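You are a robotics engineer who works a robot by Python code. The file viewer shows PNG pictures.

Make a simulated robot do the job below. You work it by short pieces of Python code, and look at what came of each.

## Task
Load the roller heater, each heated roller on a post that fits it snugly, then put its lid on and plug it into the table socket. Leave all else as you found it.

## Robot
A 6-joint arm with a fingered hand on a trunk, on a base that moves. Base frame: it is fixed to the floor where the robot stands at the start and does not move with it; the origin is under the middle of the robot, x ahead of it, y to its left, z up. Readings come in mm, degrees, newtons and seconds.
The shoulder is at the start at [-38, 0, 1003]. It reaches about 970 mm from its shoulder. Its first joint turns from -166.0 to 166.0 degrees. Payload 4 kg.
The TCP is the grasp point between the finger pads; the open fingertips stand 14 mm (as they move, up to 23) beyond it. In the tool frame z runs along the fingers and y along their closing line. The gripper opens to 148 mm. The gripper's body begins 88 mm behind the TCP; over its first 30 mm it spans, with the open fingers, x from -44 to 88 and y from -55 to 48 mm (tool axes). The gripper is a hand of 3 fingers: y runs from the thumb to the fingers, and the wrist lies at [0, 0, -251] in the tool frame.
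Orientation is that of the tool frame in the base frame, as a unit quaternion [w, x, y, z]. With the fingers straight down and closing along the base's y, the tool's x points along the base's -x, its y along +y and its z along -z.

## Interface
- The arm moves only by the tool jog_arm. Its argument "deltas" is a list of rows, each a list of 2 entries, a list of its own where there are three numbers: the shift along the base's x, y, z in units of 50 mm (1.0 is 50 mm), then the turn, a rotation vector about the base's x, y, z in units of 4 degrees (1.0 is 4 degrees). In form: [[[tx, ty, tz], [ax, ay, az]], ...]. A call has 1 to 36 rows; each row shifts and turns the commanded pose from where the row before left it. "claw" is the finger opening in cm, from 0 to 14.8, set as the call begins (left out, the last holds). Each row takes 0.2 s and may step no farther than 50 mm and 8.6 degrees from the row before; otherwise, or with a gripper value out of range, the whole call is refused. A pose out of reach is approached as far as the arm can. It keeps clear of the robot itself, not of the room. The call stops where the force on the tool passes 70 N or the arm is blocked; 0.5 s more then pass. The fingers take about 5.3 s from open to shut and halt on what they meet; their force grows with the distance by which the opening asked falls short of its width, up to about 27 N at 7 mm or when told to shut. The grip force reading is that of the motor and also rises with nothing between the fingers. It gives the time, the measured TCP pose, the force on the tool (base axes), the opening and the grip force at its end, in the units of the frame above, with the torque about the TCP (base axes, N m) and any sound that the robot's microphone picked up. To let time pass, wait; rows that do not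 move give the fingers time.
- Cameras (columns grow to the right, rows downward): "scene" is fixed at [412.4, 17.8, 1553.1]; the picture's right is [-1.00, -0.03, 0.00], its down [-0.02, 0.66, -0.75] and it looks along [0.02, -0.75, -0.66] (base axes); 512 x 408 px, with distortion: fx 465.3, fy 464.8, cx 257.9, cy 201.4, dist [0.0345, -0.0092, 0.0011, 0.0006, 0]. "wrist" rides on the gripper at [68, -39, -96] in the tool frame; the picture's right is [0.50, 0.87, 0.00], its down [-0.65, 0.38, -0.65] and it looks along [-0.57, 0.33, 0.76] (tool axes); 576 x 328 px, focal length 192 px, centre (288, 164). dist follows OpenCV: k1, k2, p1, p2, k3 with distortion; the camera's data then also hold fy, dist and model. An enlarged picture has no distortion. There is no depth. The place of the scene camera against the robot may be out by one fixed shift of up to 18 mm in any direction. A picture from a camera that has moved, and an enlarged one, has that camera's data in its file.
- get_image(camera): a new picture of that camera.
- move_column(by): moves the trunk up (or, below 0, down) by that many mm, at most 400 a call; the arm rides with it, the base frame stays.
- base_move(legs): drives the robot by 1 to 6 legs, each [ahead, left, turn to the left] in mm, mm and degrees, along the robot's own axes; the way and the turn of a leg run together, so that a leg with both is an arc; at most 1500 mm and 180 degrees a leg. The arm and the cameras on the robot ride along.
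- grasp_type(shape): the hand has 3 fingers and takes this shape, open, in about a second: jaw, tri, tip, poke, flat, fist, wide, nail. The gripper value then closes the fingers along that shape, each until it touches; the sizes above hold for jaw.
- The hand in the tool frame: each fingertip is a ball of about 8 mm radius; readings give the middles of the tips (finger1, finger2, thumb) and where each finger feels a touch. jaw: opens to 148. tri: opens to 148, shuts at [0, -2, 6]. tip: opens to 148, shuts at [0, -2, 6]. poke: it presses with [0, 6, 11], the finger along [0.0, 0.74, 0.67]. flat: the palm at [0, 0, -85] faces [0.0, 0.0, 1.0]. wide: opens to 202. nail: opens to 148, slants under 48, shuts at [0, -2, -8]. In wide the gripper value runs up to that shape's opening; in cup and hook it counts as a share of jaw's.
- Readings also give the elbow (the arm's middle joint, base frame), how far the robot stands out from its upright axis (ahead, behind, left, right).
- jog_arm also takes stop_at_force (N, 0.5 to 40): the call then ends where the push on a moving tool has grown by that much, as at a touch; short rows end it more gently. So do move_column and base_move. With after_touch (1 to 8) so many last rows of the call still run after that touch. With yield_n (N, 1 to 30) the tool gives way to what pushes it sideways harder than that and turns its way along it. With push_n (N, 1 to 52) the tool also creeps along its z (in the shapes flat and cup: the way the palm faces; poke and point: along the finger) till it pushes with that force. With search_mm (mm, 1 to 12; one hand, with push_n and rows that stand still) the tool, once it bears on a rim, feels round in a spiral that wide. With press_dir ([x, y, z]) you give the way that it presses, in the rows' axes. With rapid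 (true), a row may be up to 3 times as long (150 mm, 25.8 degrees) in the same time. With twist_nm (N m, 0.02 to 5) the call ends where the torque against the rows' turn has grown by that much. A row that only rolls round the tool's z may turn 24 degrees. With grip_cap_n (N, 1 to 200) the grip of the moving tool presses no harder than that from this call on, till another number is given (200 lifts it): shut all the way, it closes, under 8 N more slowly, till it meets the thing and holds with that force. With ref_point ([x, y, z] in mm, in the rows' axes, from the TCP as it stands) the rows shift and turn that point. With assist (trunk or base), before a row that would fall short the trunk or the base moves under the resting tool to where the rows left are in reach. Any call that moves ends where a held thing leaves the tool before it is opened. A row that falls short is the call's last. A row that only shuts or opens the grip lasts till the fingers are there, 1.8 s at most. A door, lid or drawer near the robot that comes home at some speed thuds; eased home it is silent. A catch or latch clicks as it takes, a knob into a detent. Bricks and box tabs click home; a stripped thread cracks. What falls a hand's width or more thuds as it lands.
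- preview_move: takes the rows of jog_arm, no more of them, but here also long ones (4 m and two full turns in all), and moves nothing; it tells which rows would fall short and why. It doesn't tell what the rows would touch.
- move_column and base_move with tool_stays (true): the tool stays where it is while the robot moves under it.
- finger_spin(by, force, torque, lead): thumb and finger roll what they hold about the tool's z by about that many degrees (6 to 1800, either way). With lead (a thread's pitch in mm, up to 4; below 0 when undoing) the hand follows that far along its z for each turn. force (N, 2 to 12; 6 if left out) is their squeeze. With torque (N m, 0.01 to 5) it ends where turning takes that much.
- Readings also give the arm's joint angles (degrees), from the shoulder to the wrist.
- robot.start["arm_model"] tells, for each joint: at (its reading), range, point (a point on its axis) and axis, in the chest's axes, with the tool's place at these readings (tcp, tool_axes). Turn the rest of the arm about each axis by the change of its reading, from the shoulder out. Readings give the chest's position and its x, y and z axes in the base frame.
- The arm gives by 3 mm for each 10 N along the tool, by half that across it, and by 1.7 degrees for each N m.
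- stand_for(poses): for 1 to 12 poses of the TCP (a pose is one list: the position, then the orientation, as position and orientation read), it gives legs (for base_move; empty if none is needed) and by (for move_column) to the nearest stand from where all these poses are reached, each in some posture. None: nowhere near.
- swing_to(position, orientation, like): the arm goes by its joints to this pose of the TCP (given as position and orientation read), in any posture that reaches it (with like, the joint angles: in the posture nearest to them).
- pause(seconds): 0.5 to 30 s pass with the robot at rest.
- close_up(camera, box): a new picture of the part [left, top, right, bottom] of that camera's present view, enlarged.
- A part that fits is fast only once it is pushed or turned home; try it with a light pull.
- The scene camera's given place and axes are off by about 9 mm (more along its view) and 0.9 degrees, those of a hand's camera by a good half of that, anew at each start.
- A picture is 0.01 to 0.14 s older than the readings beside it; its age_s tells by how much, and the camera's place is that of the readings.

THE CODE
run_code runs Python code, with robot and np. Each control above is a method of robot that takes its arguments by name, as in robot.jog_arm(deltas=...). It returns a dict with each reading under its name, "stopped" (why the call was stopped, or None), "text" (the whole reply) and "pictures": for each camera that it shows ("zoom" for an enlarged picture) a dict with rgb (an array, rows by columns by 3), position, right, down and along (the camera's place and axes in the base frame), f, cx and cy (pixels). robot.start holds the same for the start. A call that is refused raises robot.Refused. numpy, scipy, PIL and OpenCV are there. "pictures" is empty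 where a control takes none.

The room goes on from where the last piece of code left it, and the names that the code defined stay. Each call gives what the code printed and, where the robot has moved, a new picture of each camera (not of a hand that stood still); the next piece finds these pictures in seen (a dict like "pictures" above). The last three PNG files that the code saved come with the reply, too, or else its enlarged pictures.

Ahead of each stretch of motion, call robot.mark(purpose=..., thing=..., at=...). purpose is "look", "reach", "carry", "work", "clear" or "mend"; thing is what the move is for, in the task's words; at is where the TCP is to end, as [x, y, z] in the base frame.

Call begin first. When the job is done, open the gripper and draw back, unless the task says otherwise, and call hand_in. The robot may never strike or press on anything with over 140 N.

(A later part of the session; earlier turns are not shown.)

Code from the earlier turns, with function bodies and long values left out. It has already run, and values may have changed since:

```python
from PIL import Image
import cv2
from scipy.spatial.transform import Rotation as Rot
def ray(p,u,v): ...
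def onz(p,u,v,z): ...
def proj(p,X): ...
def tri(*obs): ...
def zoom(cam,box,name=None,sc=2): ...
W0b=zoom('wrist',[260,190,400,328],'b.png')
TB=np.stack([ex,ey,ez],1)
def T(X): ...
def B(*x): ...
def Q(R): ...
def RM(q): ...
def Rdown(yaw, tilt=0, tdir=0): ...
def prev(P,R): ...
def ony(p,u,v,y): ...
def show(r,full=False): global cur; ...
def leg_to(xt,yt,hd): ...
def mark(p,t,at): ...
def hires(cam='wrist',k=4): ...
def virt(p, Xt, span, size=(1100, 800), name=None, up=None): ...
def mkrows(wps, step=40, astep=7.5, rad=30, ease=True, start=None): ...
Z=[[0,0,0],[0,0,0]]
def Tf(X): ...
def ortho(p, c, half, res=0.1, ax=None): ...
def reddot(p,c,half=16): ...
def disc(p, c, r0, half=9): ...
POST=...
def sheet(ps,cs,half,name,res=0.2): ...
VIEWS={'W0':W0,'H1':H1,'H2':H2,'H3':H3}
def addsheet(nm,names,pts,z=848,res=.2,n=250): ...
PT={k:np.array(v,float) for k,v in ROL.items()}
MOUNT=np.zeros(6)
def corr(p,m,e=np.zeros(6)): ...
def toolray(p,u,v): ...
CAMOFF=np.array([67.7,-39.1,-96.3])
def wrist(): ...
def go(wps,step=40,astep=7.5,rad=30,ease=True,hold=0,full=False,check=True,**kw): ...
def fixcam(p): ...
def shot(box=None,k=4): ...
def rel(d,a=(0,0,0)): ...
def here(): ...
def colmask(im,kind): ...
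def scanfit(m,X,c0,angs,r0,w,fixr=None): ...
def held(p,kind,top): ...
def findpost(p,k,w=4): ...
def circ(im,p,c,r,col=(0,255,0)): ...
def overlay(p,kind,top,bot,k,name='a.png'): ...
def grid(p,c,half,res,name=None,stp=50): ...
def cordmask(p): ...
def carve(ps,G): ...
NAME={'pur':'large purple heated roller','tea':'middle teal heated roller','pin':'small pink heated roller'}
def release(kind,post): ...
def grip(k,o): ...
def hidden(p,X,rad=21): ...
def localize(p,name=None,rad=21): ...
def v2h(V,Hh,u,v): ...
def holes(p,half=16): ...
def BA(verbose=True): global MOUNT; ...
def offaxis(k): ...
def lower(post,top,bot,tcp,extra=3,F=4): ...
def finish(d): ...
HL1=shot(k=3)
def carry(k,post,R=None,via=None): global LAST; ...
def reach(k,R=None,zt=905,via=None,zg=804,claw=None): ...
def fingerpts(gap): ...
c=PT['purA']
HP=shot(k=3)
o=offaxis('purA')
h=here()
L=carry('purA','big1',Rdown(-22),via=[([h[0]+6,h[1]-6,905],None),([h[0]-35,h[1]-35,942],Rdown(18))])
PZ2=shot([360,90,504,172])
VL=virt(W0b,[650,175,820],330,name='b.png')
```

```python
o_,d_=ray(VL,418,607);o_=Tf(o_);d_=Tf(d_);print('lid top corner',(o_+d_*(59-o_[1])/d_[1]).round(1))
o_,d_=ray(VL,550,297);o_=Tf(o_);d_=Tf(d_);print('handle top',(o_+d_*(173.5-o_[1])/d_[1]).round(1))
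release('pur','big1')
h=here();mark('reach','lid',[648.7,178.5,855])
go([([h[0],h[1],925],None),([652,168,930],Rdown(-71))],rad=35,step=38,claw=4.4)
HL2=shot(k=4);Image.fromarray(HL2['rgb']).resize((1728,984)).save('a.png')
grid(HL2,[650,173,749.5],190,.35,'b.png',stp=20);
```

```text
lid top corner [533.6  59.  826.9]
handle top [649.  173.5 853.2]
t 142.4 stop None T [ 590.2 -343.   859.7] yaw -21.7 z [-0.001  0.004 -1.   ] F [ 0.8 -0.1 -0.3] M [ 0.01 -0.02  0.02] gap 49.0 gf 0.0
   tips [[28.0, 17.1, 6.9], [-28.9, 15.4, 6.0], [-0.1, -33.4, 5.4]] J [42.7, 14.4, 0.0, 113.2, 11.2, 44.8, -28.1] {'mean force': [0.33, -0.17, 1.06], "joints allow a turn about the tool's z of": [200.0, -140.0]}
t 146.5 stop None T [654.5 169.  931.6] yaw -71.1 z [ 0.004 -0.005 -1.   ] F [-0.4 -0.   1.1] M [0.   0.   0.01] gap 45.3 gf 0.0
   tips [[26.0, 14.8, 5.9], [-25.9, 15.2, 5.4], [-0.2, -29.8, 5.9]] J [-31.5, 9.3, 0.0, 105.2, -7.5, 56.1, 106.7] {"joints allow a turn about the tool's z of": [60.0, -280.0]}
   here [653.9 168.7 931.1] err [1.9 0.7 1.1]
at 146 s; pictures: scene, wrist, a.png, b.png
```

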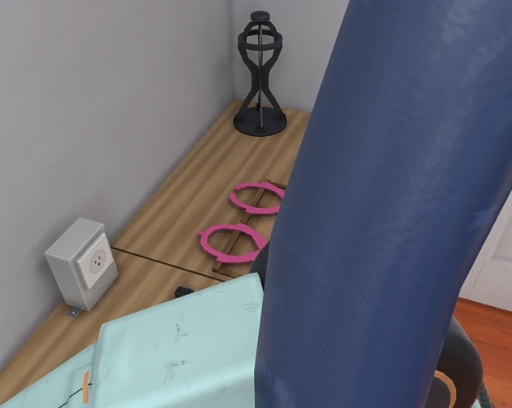

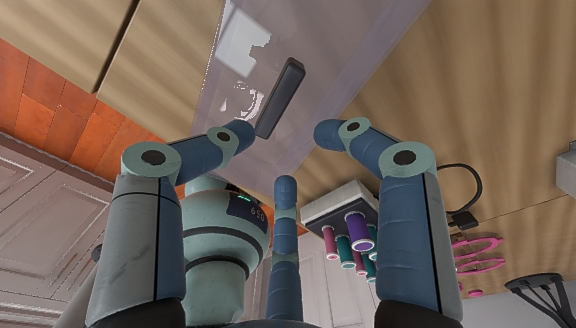

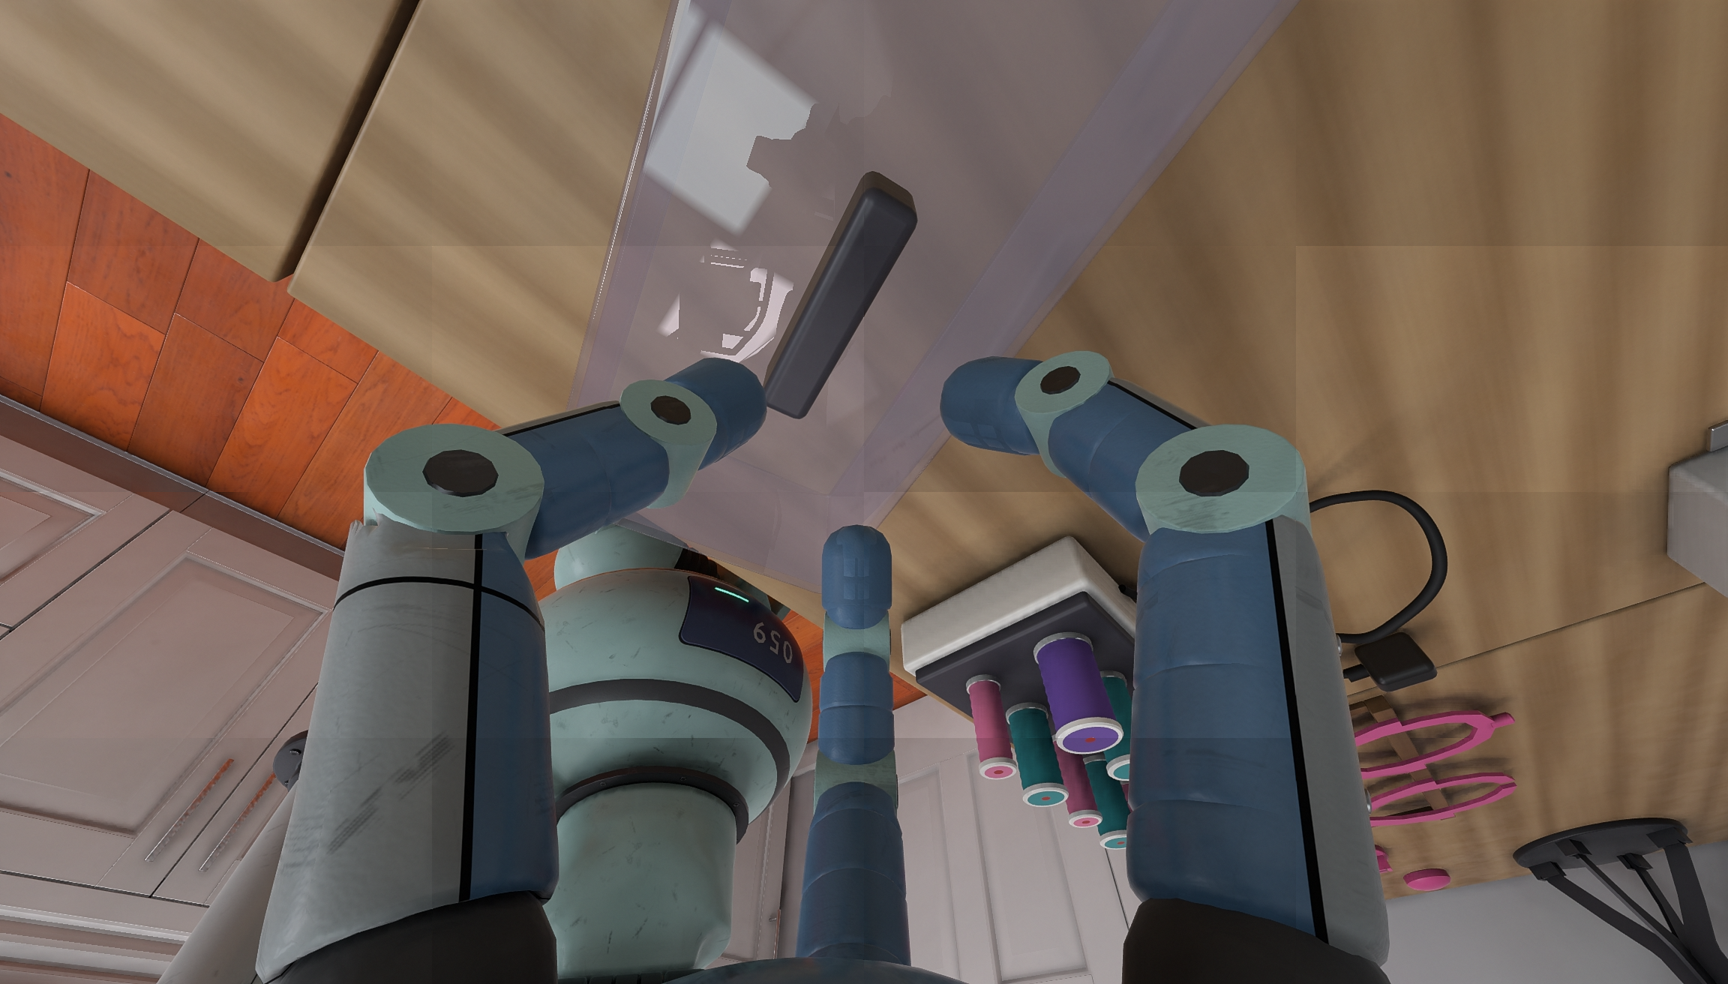

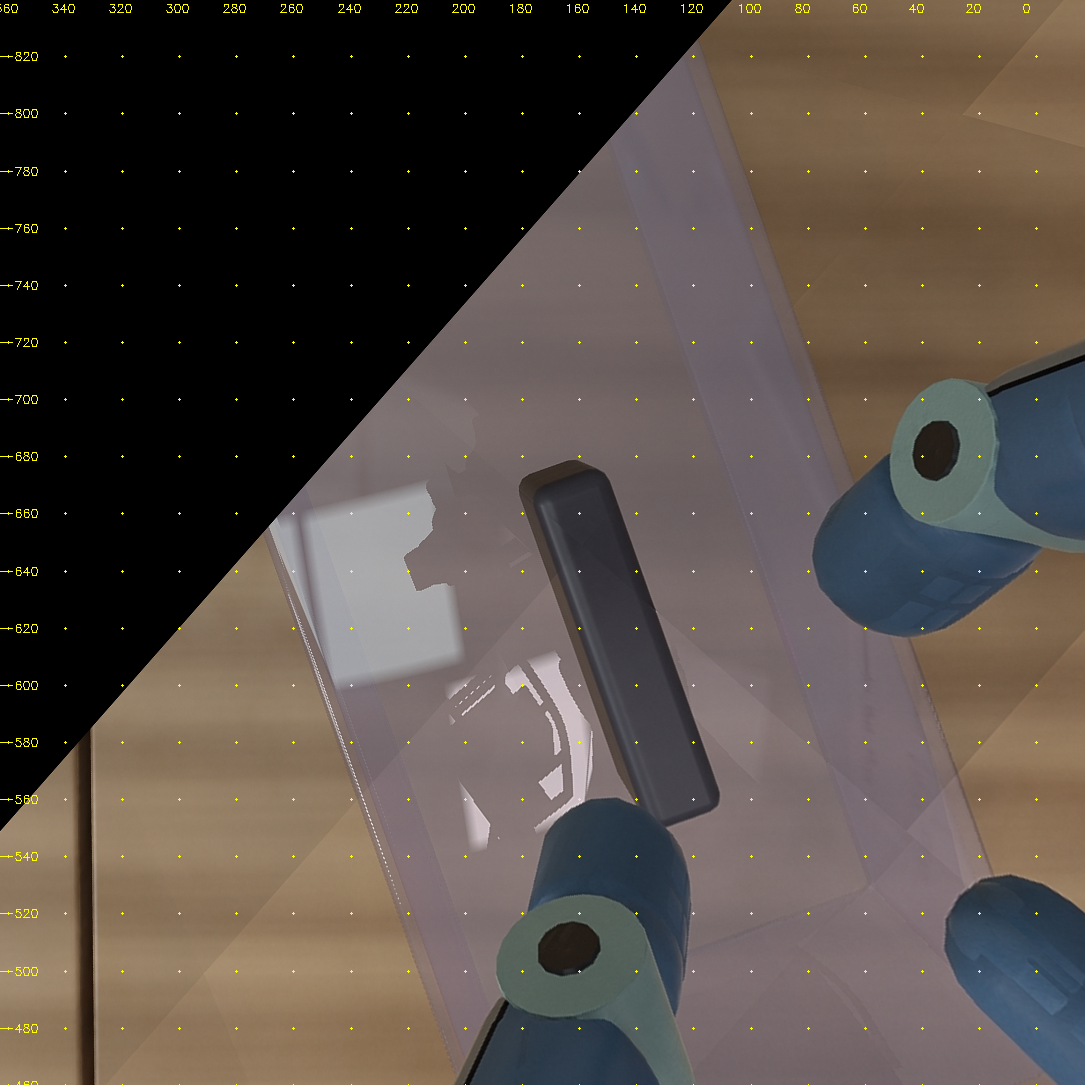

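```python
def enh(im):
    l=cv2.cvtColor(im,cv2.COLOR_RGB2LAB);l[...,0]=cv2.createCLAHE(4,(6,6)).apply(l[...,0]);return cv2.cvtColor(l,cv2.COLOR_LAB2RGB)
def rectview(p,c,ang,hl,hw,res,rects,e=False):
    a=np.radians(ang);u=np.array([np.cos(a),np.sin(a),0]);v=np.array([np.sin(a),-np.cos(a),0])
    gu=np.arange(-hl,hl+1e-6,res);gv=np.arange(-hw,hw+1e-6,res);X=np.array(c,float)+gu[None,:,None]*u+gv[:,None,None]*v
    uv=proj(p,X@TB.T).astype(np.float32);im=cv2.remap(p['rgb'],uv[...,0],uv[...,1],cv2.INTER_CUBIC);im[((X@TB.T-p['position'])@p['along'])<0]=0
    if e:im=enh(im)
    for l,w in rects:
        for t in np.arange(-l,l+.1,l/12):
            for sg in(-1,1):cv2.circle(im,(int(round((t+hl)/res)),int(round((sg*w+hw)/res))),1,(0,255,0),-1)
        for t in np.arange(-w,w+.1,w/6):
            for sg in(-1,1):cv2.circle(im,(int(round((sg*l+hl)/res)),int(round((t+hw)/res))),1,(0,255,0),-1)
    return im
LC=[649,173];LA=19.3
Image.fromarray(np.vstack([rectview(HL2,LC+[749.5],LA,165,80,.25,[(150,69.5)],True),rectview(HL2,LC+[827],LA,165,80,.25,[(150,69.5)],True)])).save('a.png')
Image.fromarray(np.vstack([rectview(HL2,LC+[853],LA,50,20,.1,[(38,8)],True),rectview(HL2,LC+[827],LA,50,20,.1,[(38,8)],True)])).save('b.png')
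HC=np.mean([PT[k] for k in POST],0)[:2];dd=(PT['big3']+PT['sm3']-PT['big1']-PT['sm1']);HAng=np.degrees(np.arctan2(dd[1],dd[0]));print(HC,HAng,PT['big1'][2])
Image.fromarray(np.vstack([rectview(VIEWS[v],[*HC,803.3],HAng,165,80,.25,[(145,64)]) for v in('H2','Psm3')])).save('c.png')
```

```text
[ 558.85387139 -225.89186879] 90.65196782723743 851.4927114772938
at 146 s; pictures: a.png, b.png, c.png
```

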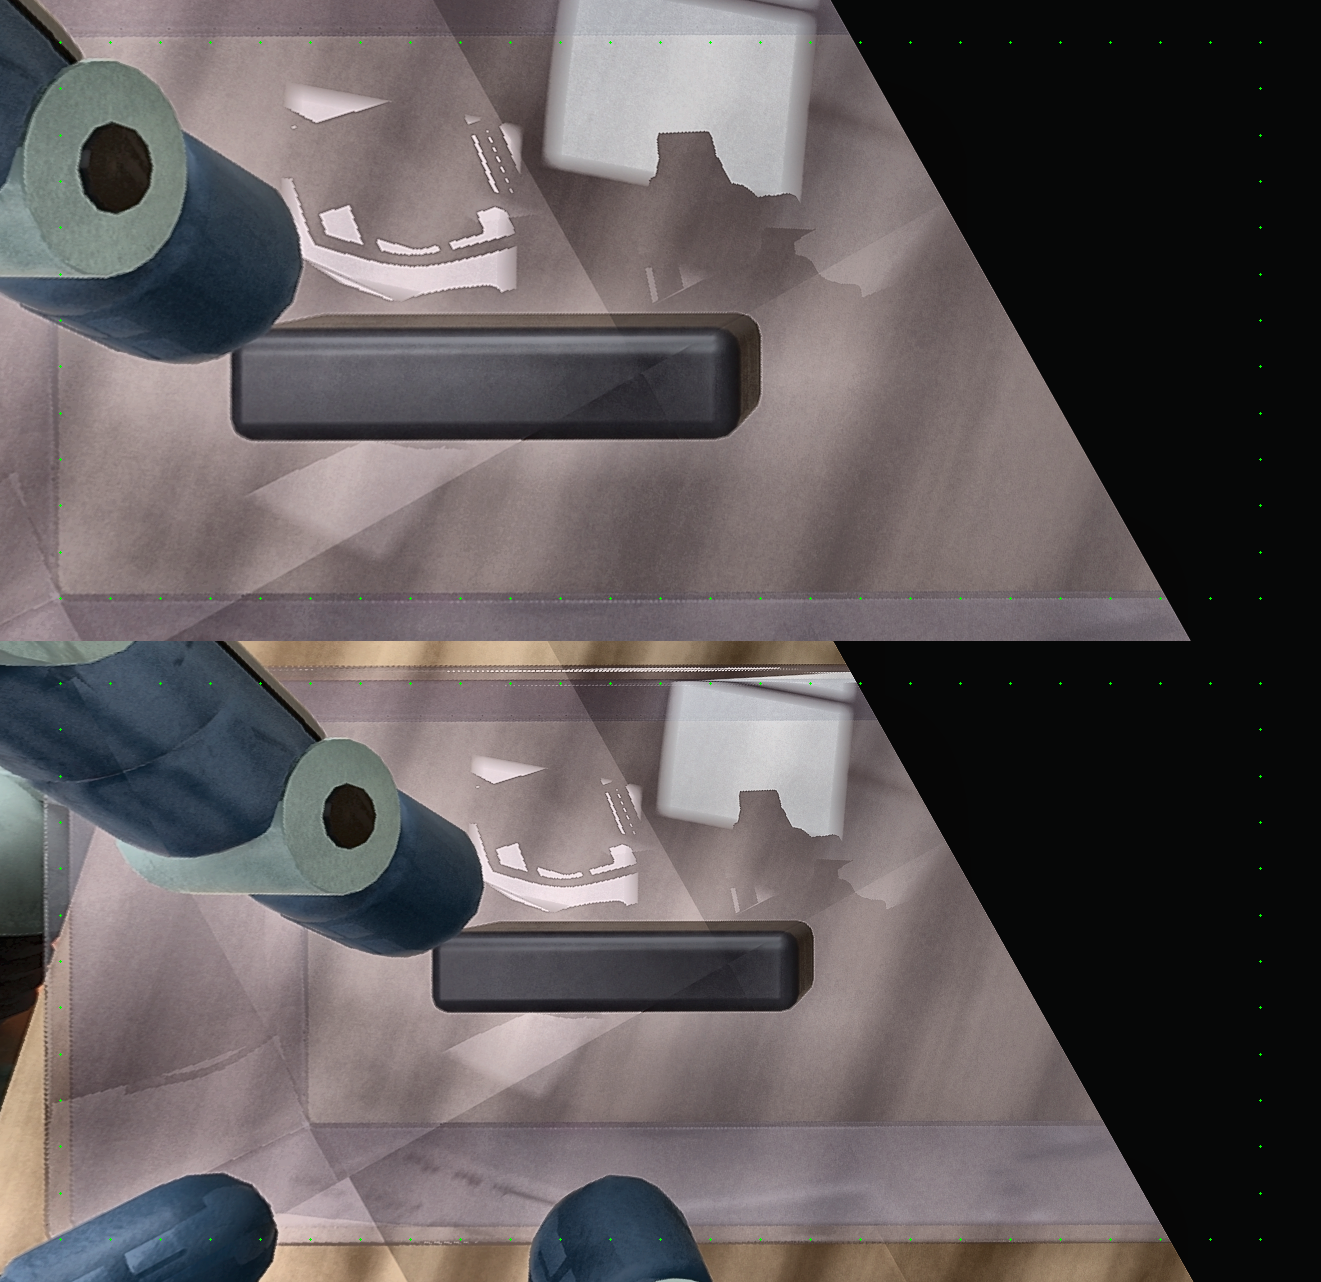

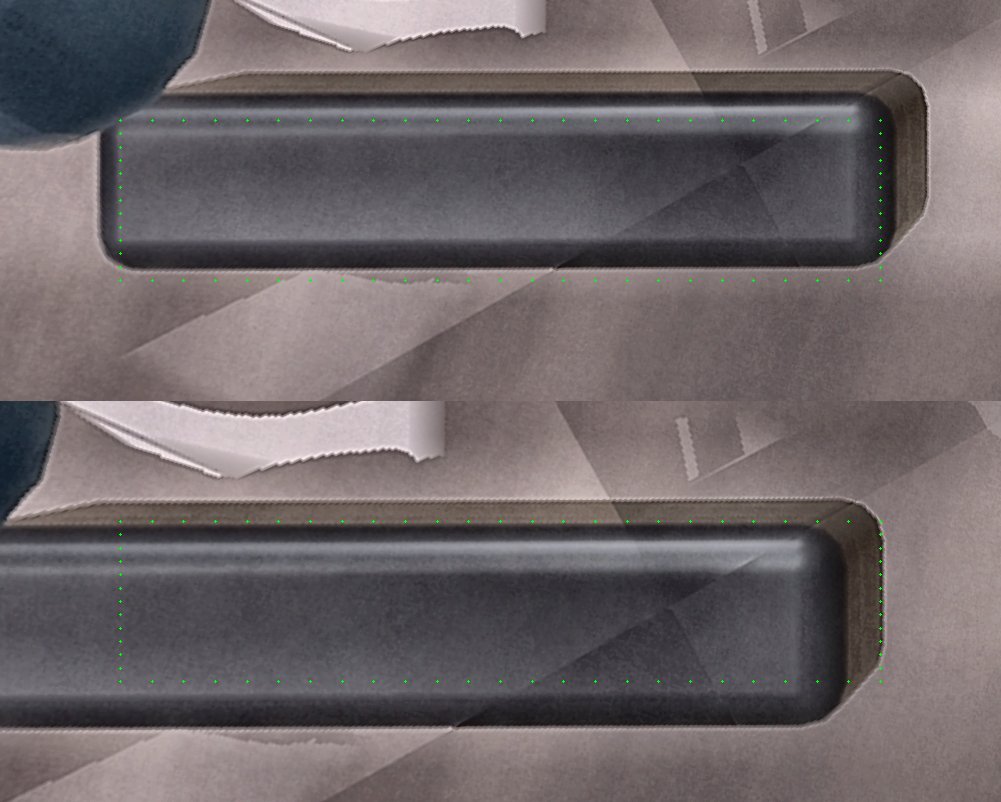

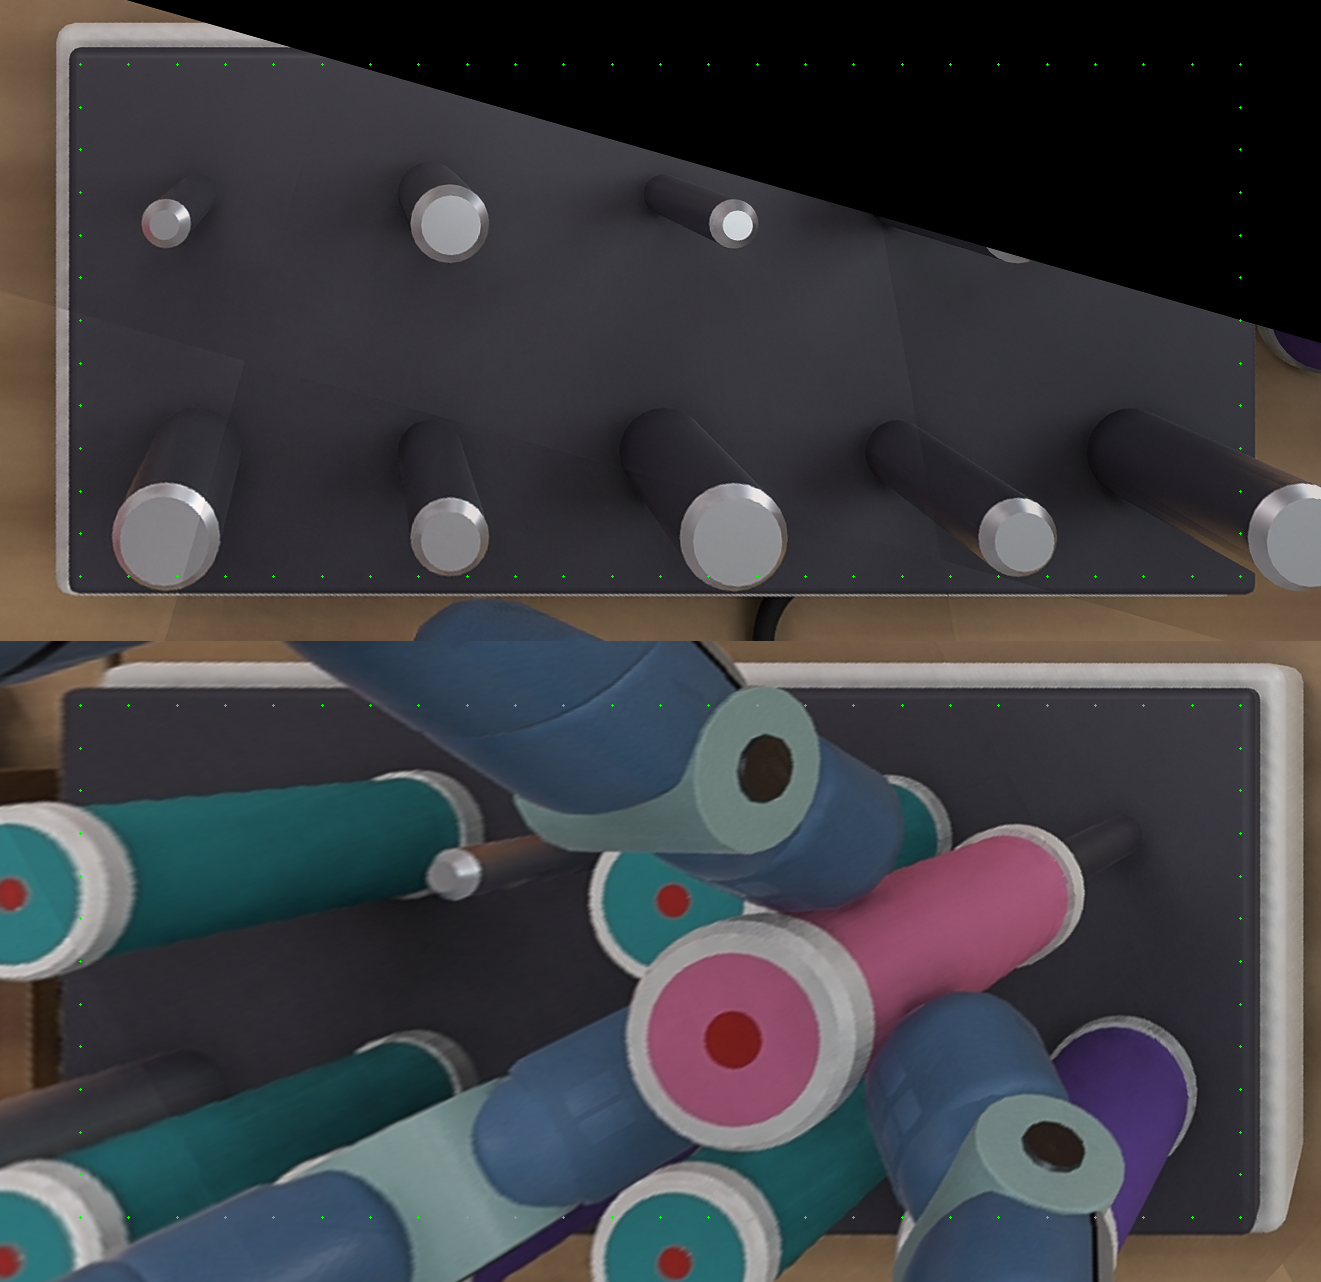

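```python
LC=np.array([648.4,174.4]);LA=19.35
go([([650.3,169.1,900],Rdown(LA-90)),([650.3,169.1,847.5],None)],step=22,claw=4.0)
G0=shot(k=3)
Image.fromarray(np.vstack([rectview(G0,[*LC,856],LA,50,20,.1,[(39,8.5)],True),rectview(G0,[*LC,828],LA,50,20,.1,[(39,8.5)],True)])).save('b.png')
Image.fromarray(np.vstack([rectview(G0,[*LC,749.5],LA,165,80,.25,[(150,70)],True),rectview(G0,[*LC,828],LA,165,80,.25,[(152,72)],True)])).save('a.png')
print(Tf(G0['tcp']),Tf(G0['raw']['position']-G0['R']@CAMOFF))
```

```text
t 148.0 stop None T [649.3 168.4 844.7] yaw -70.6 z [-0.004 -0.001 -1.   ] F [-0.6  0.3 -0.4] M [ 0.    0.   -0.03] gap 39.2 gf 0.0
   tips [[23.5, 13.7, 6.0], [-24.2, 14.3, 6.0], [-0.7, -27.9, 6.3]] J [-30.4, 16.3, 0.0, 110.9, -8.2, 43.6, 106.8] {"joints allow a turn about the tool's z of": [60.0, -280.0]}
   here [649.6 168.3 845. ] err [-0.7 -0.8 -2.5]
[649.62113499 168.30057994 845.03570632] [649.95670683 168.23991883 845.37141264]
at 148 s; pictures: scene, wrist, b.png, a.png
```

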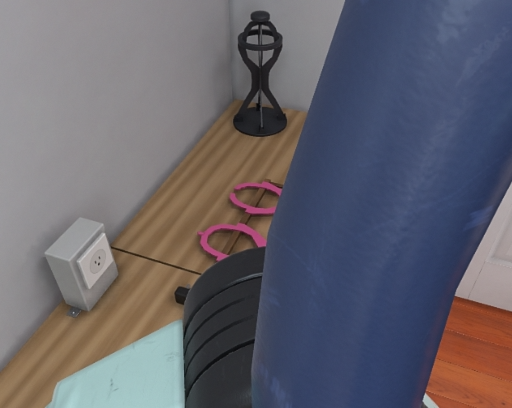

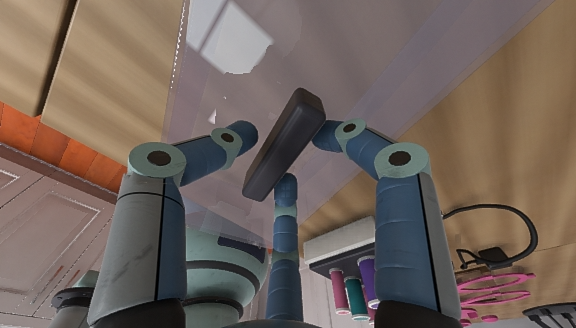

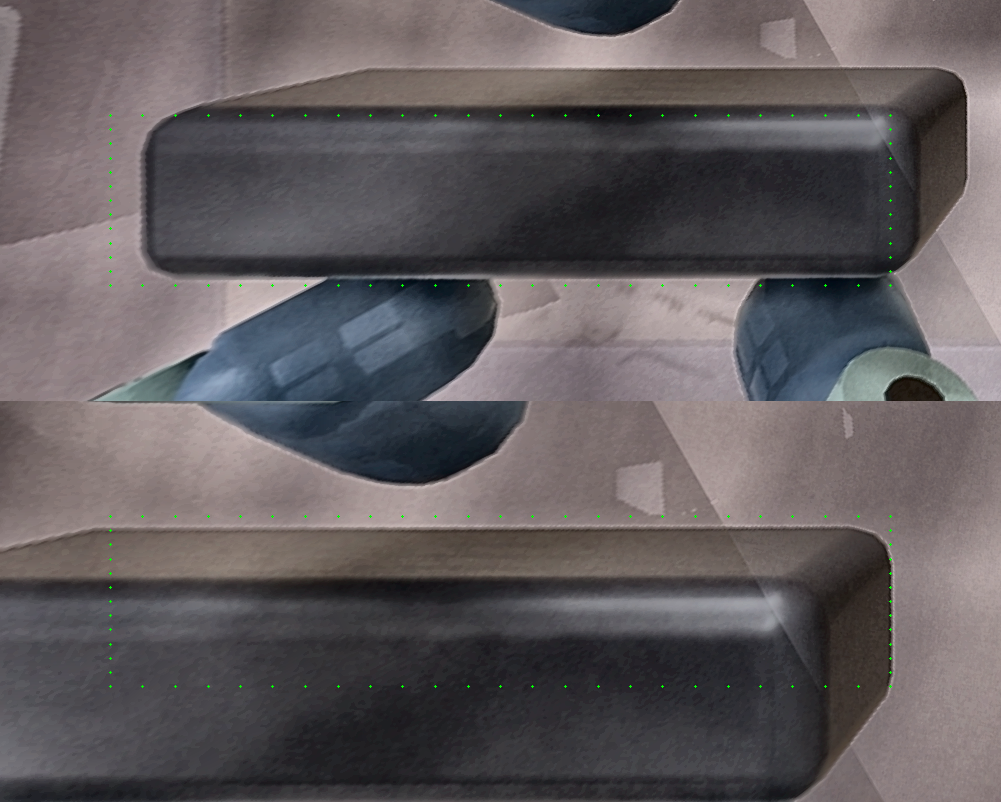

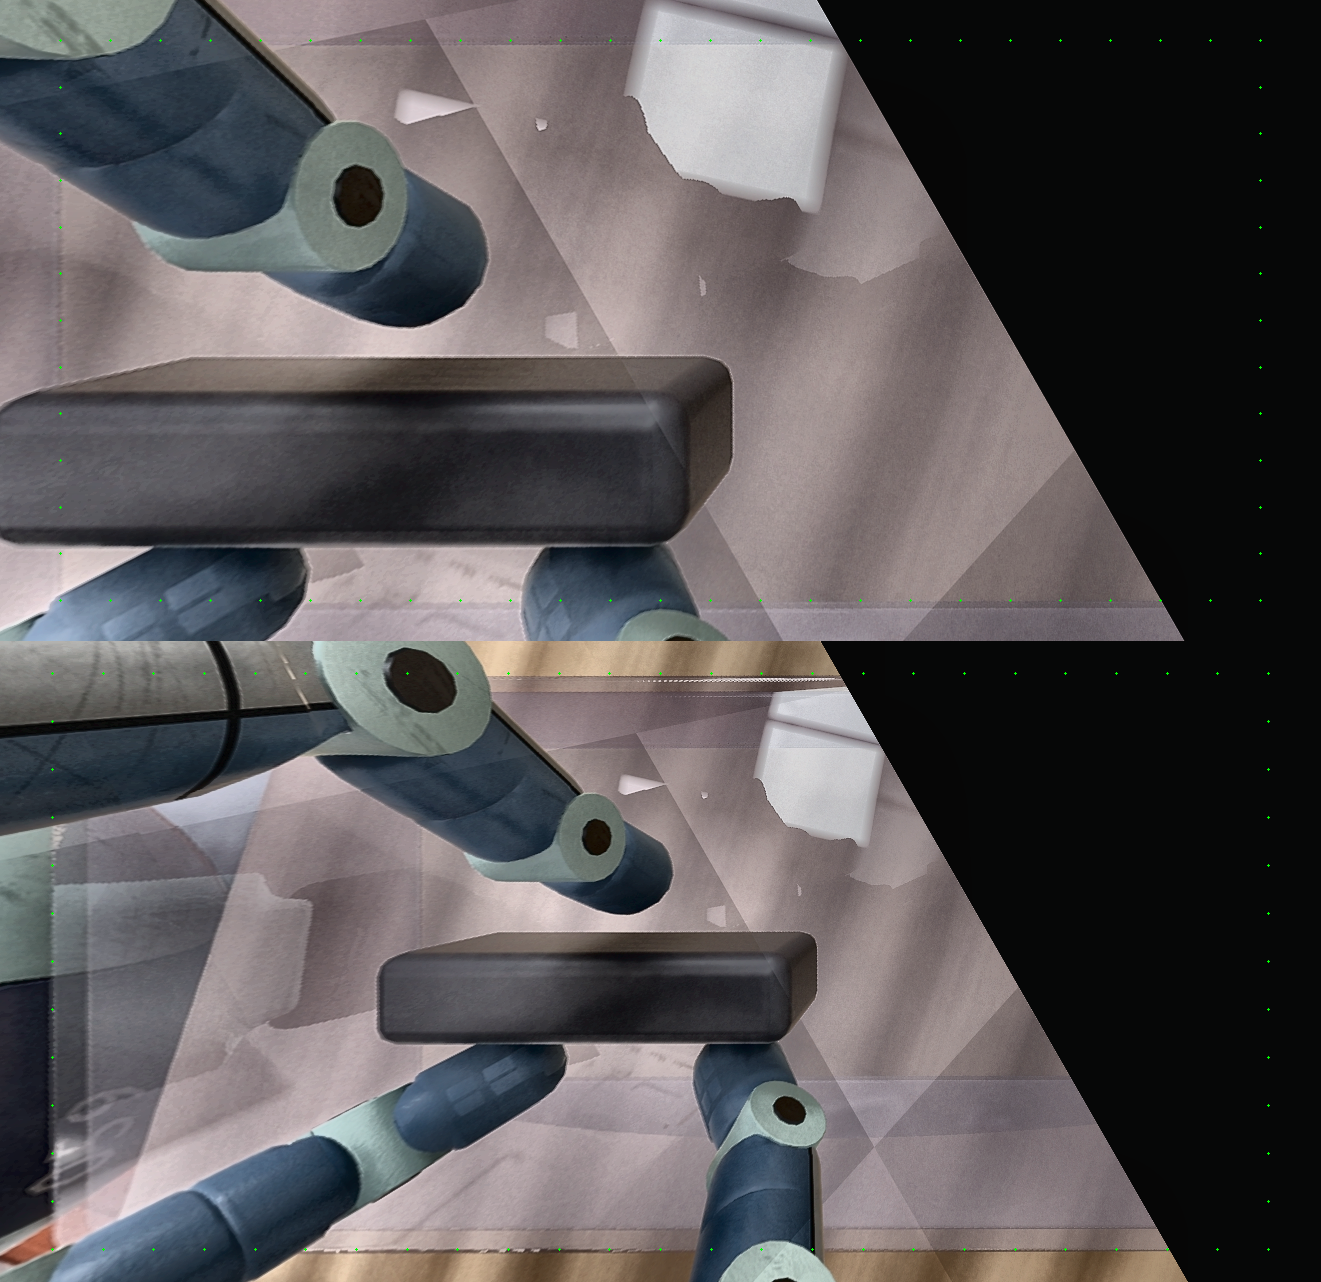

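```python
show(robot.jog_arm(deltas=[rel([.4,-.3,1]),Z,Z,Z,Z],claw=0,grip_cap_n=18))
G1=shot(k=3)
Image.fromarray(np.vstack([rectview(G1,[*LC,749.5],LA,165,80,.25,[(150,70)],True),rectview(G1,[*LC,828],LA,165,80,.25,[(152,72)],True)])).save('a.png')
print(Tf(G1['raw']['position']-G1['R']@CAMOFF))
```

```text
t 149.4 stop None T [650.1 168.4 846.7] yaw -70.6 z [-0.004 -0.001 -1.   ] F [-0.3 -0.5  0.4] M [-0.02  0.03  0.01] gap 21.9 gf 12.3
   tips [[17.1, 10.4, 5.5], [-10.2, 7.8, 7.5], [-0.1, -22.6, 6.5]] J [-30.4, 16.1, 0.0, 110.8, -8.1, 43.8, 106.8] {'mean force': [-0.34, -0.25, 0.18], 'touch': [None, [-9.7, 1.2, 6.5], [1.1, -17.5, 5.4]], "joints allow a turn about the tool's z of": [60.0, -280.0]}
[650.85901254 169.2962542  847.17141264]
at 149 s; pictures: scene, wrist, a.png
```

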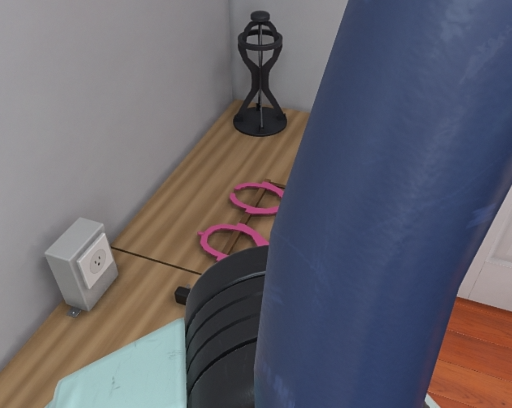

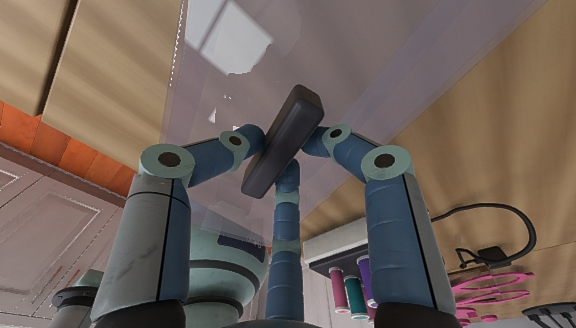

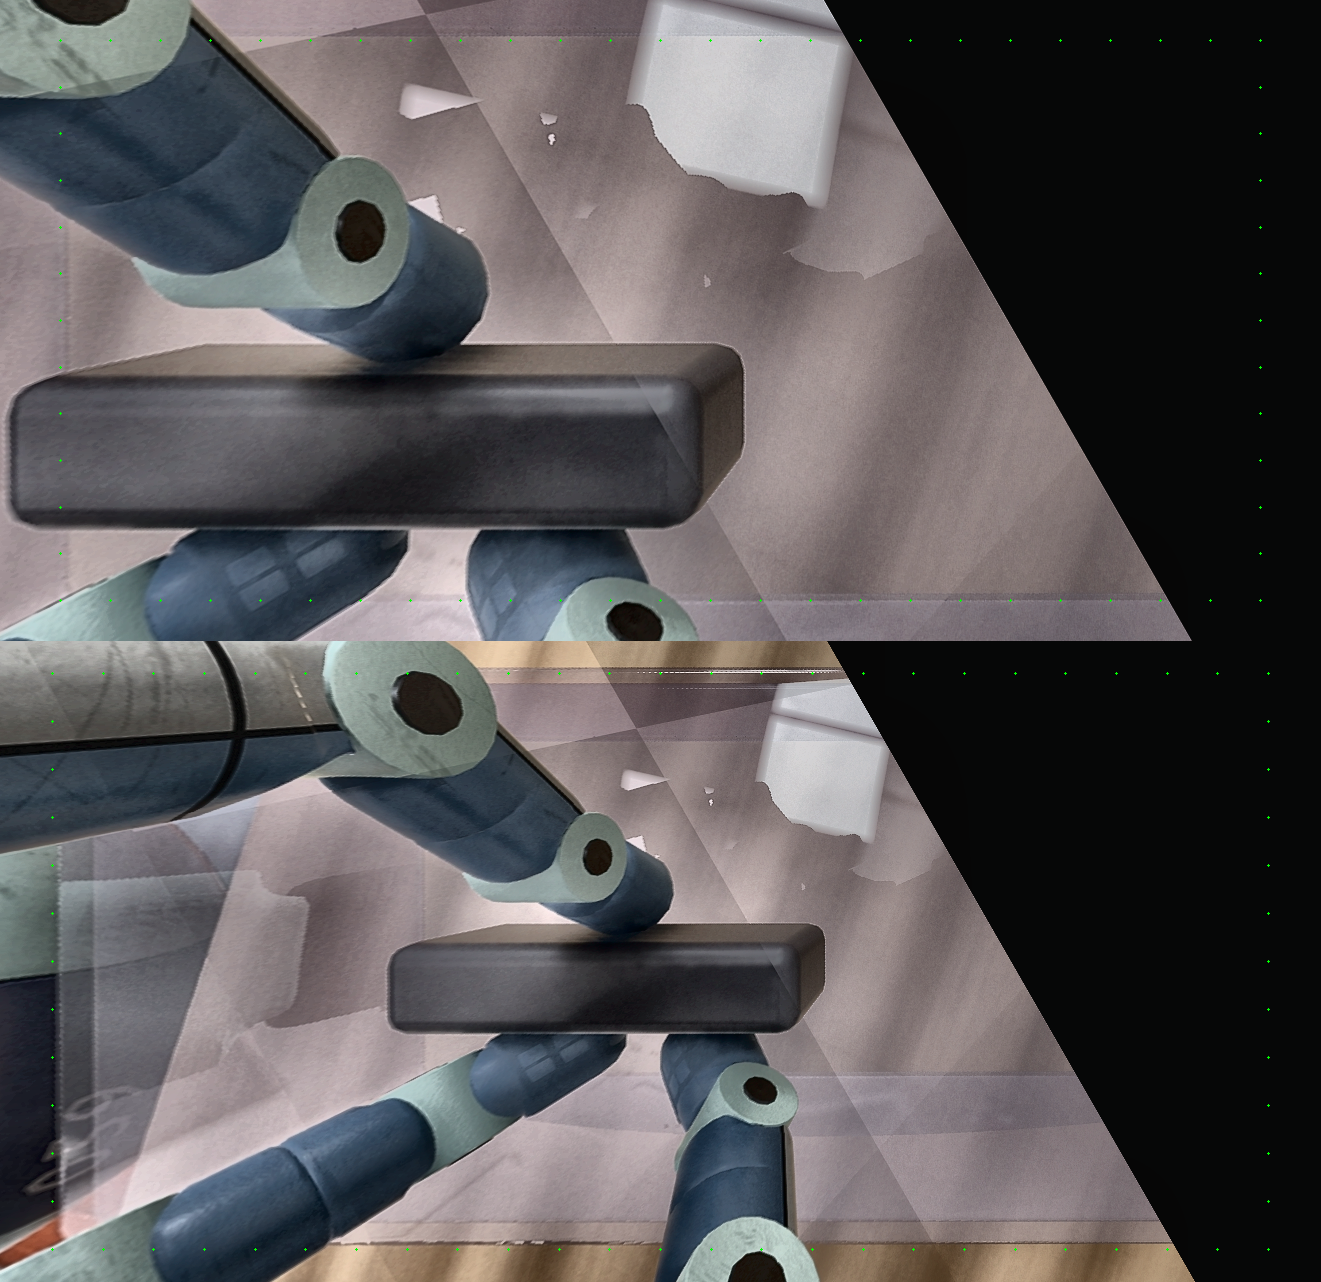

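```python
show(robot.jog_arm(deltas=[Z,Z],claw=0,grip_cap_n=18))
G1=shot(k=3)
Image.fromarray(np.vstack([rectview(G1,[*LC,749.5],LA,165,80,.25,[(150,70)],True),rectview(G1,[*LC,828],LA,165,80,.25,[(152,72)],True)])).save('a.png')
print(Tf(G1['raw']['position']-G1['R']@CAMOFF))
```

```text
t 150.3 stop None T [650.4 167.9 846.9] yaw -70.6 z [-0.004  0.001 -1.   ] F [-0.  -0.5  0.1] M [ 0.03 -0.01 -0.03] gap 20.1 gf 18.0
   tips [[8.2, 7.0, 1.8], [-4.3, 7.1, 4.2], [0.0, -21.1, 6.1]] J [-30.4, 16.1, 0.0, 110.9, -8.0, 43.7, 106.7] {'mean force': [0.06, 0.11, 0.11], 'touch': [[6.1, 3.3, 2.9], [-3.1, 3.1, 4.1], [-0.6, -15.7, 5.9]], "joints allow a turn about the tool's z of": [60.0, -280.0]}
[649.90186182 167.78907054 847.09327004]
at 150 s; pictures: scene, wrist, a.png
```

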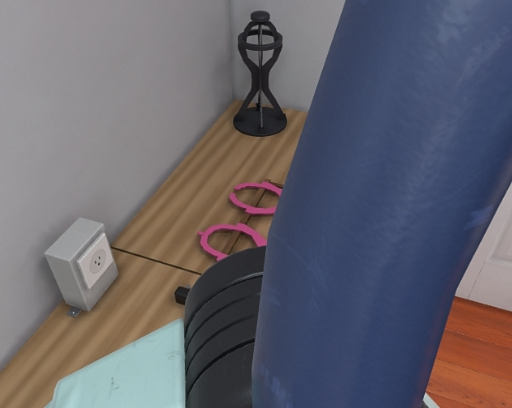

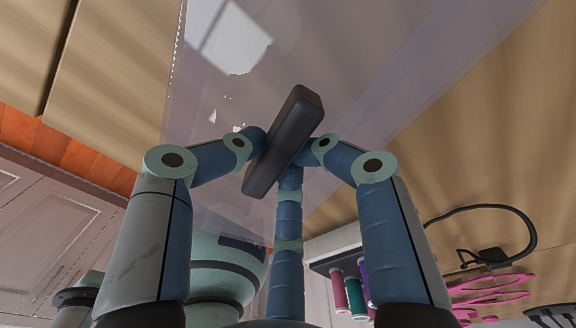

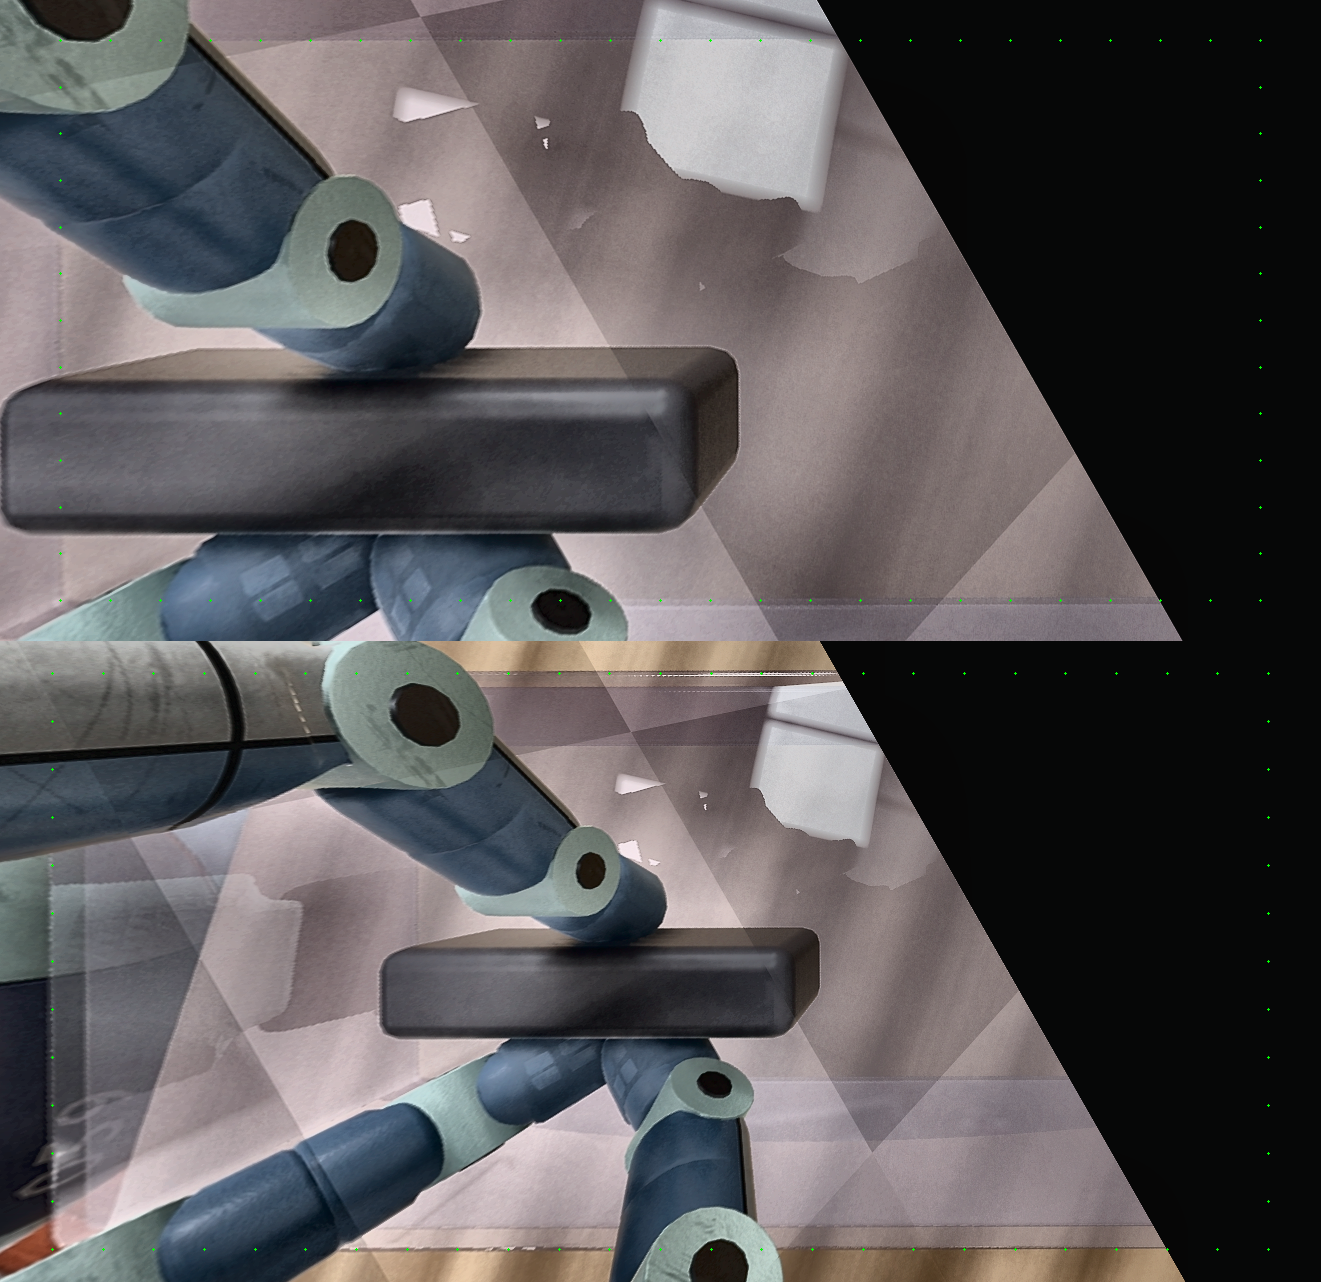

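```python
def Rz(a):return Rot.from_euler('z',a,degrees=True).as_matrix()
def camT(p):
    M=np.eye(4);M[:3,:3]=TB.T@np.stack([p['right'],p['down'],p['along']],1);M[:3,3]=Tf(p['position']);return M
def H4(R,t):
    M=np.eye(4);M[:3,:3]=R;M[:3,3]=t;return M
LID0=H4(Rz(LA),[LC[0]+.1,LC[1],749.5]);LIDCAM=np.linalg.inv(camT(G1))@LID0
h=here();yawH=HAng-90;gt=np.array([*HC,0])+Rz(HAng-LA)@(h-LID0[:3,3]);print(gt)
mark('carry','lid',[gt[0],gt[1],892])
go([([h[0],h[1],945],None),([h[0]-10,h[1]-45,992],Rdown(LA-90+6)),([gt[0],gt[1],990],Rdown(yawH))],step=28,astep=5,rad=40)
G2=shot(k=3);localize(G2,None,0)
def liddraw(p,M,name='a.png',deck=True):
    im=enh(p['rgb'])
    def rect(M,l,w,z,col):
        pts=[[t,sg*w,z,1] for t in np.linspace(-l,l,int(l/4)) for sg in(-1,1)]+[[sg*l,t,z,1] for t in np.linspace(-w,w,max(3,int(w/4))) for sg in(-1,1)]
        X=(np.array(pts)@M.T)[:,:3]@TB.T;X=X[(X-p['position'])@p['along']>10]
        for u,v in proj(p,X):cv2.circle(im,(int(round(u)),int(round(v))),1,col,-1)
    rect(M,150,70,0,(0,255,0));rect(M,152,72,78.5,(255,255,0));rect(M,40,8.5,102,(255,0,0))
    if deck:rect(H4(Rz(HAng),[*HC,803.3]),148,68,0,(0,255,255))
    Image.fromarray(im).save(name)
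M=camT(G2)@LIDCAM;print(M.round(3));liddraw(G2,M)
```

```text
[ 565.591246   -226.42973826   97.49663502]
t 155.0 stop None T [ 563.6 -227.4  989.4] yaw 0.3 z [-0.001  0.006 -1.   ] F [ 0.3 -0.3 -2.9] M [-0.04  0.01  0.01] gap 19.7 gf 18.9
   tips [[10.1, 4.5, 2.5], [-4.0, 6.1, 4.0], [0.3, -22.4, 5.9]] J [33.2, -9.2, 0.0, 118.9, 7.2, 61.2, -36.3] {'touch': [[8.9, -0.4, 4.4], [-4.0, 1.8, 5.2], [-0.1, -17.8, 5.3]], "joints allow a turn about the tool's z of": [200.0, -130.0]}
   here [ 563.5 -227.   989.5] err [-2.1 -0.6 -0.5]
   feat {}
   loc [0. 0. 0.] rms 0.0
[[-8.00000e-03 -1.00000e+00 -3.00000e-03  5.57293e+02]
 [ 1.00000e+00 -8.00000e-03 -7.00000e-03 -2.25333e+02]
 [ 7.00000e-03 -3.00000e-03  1.00000e+00  8.92378e+02]
 [ 0.00000e+00  0.00000e+00  0.00000e+00  1.00000e+00]]
at 155 s; pictures: scene, wrist, a.png
```

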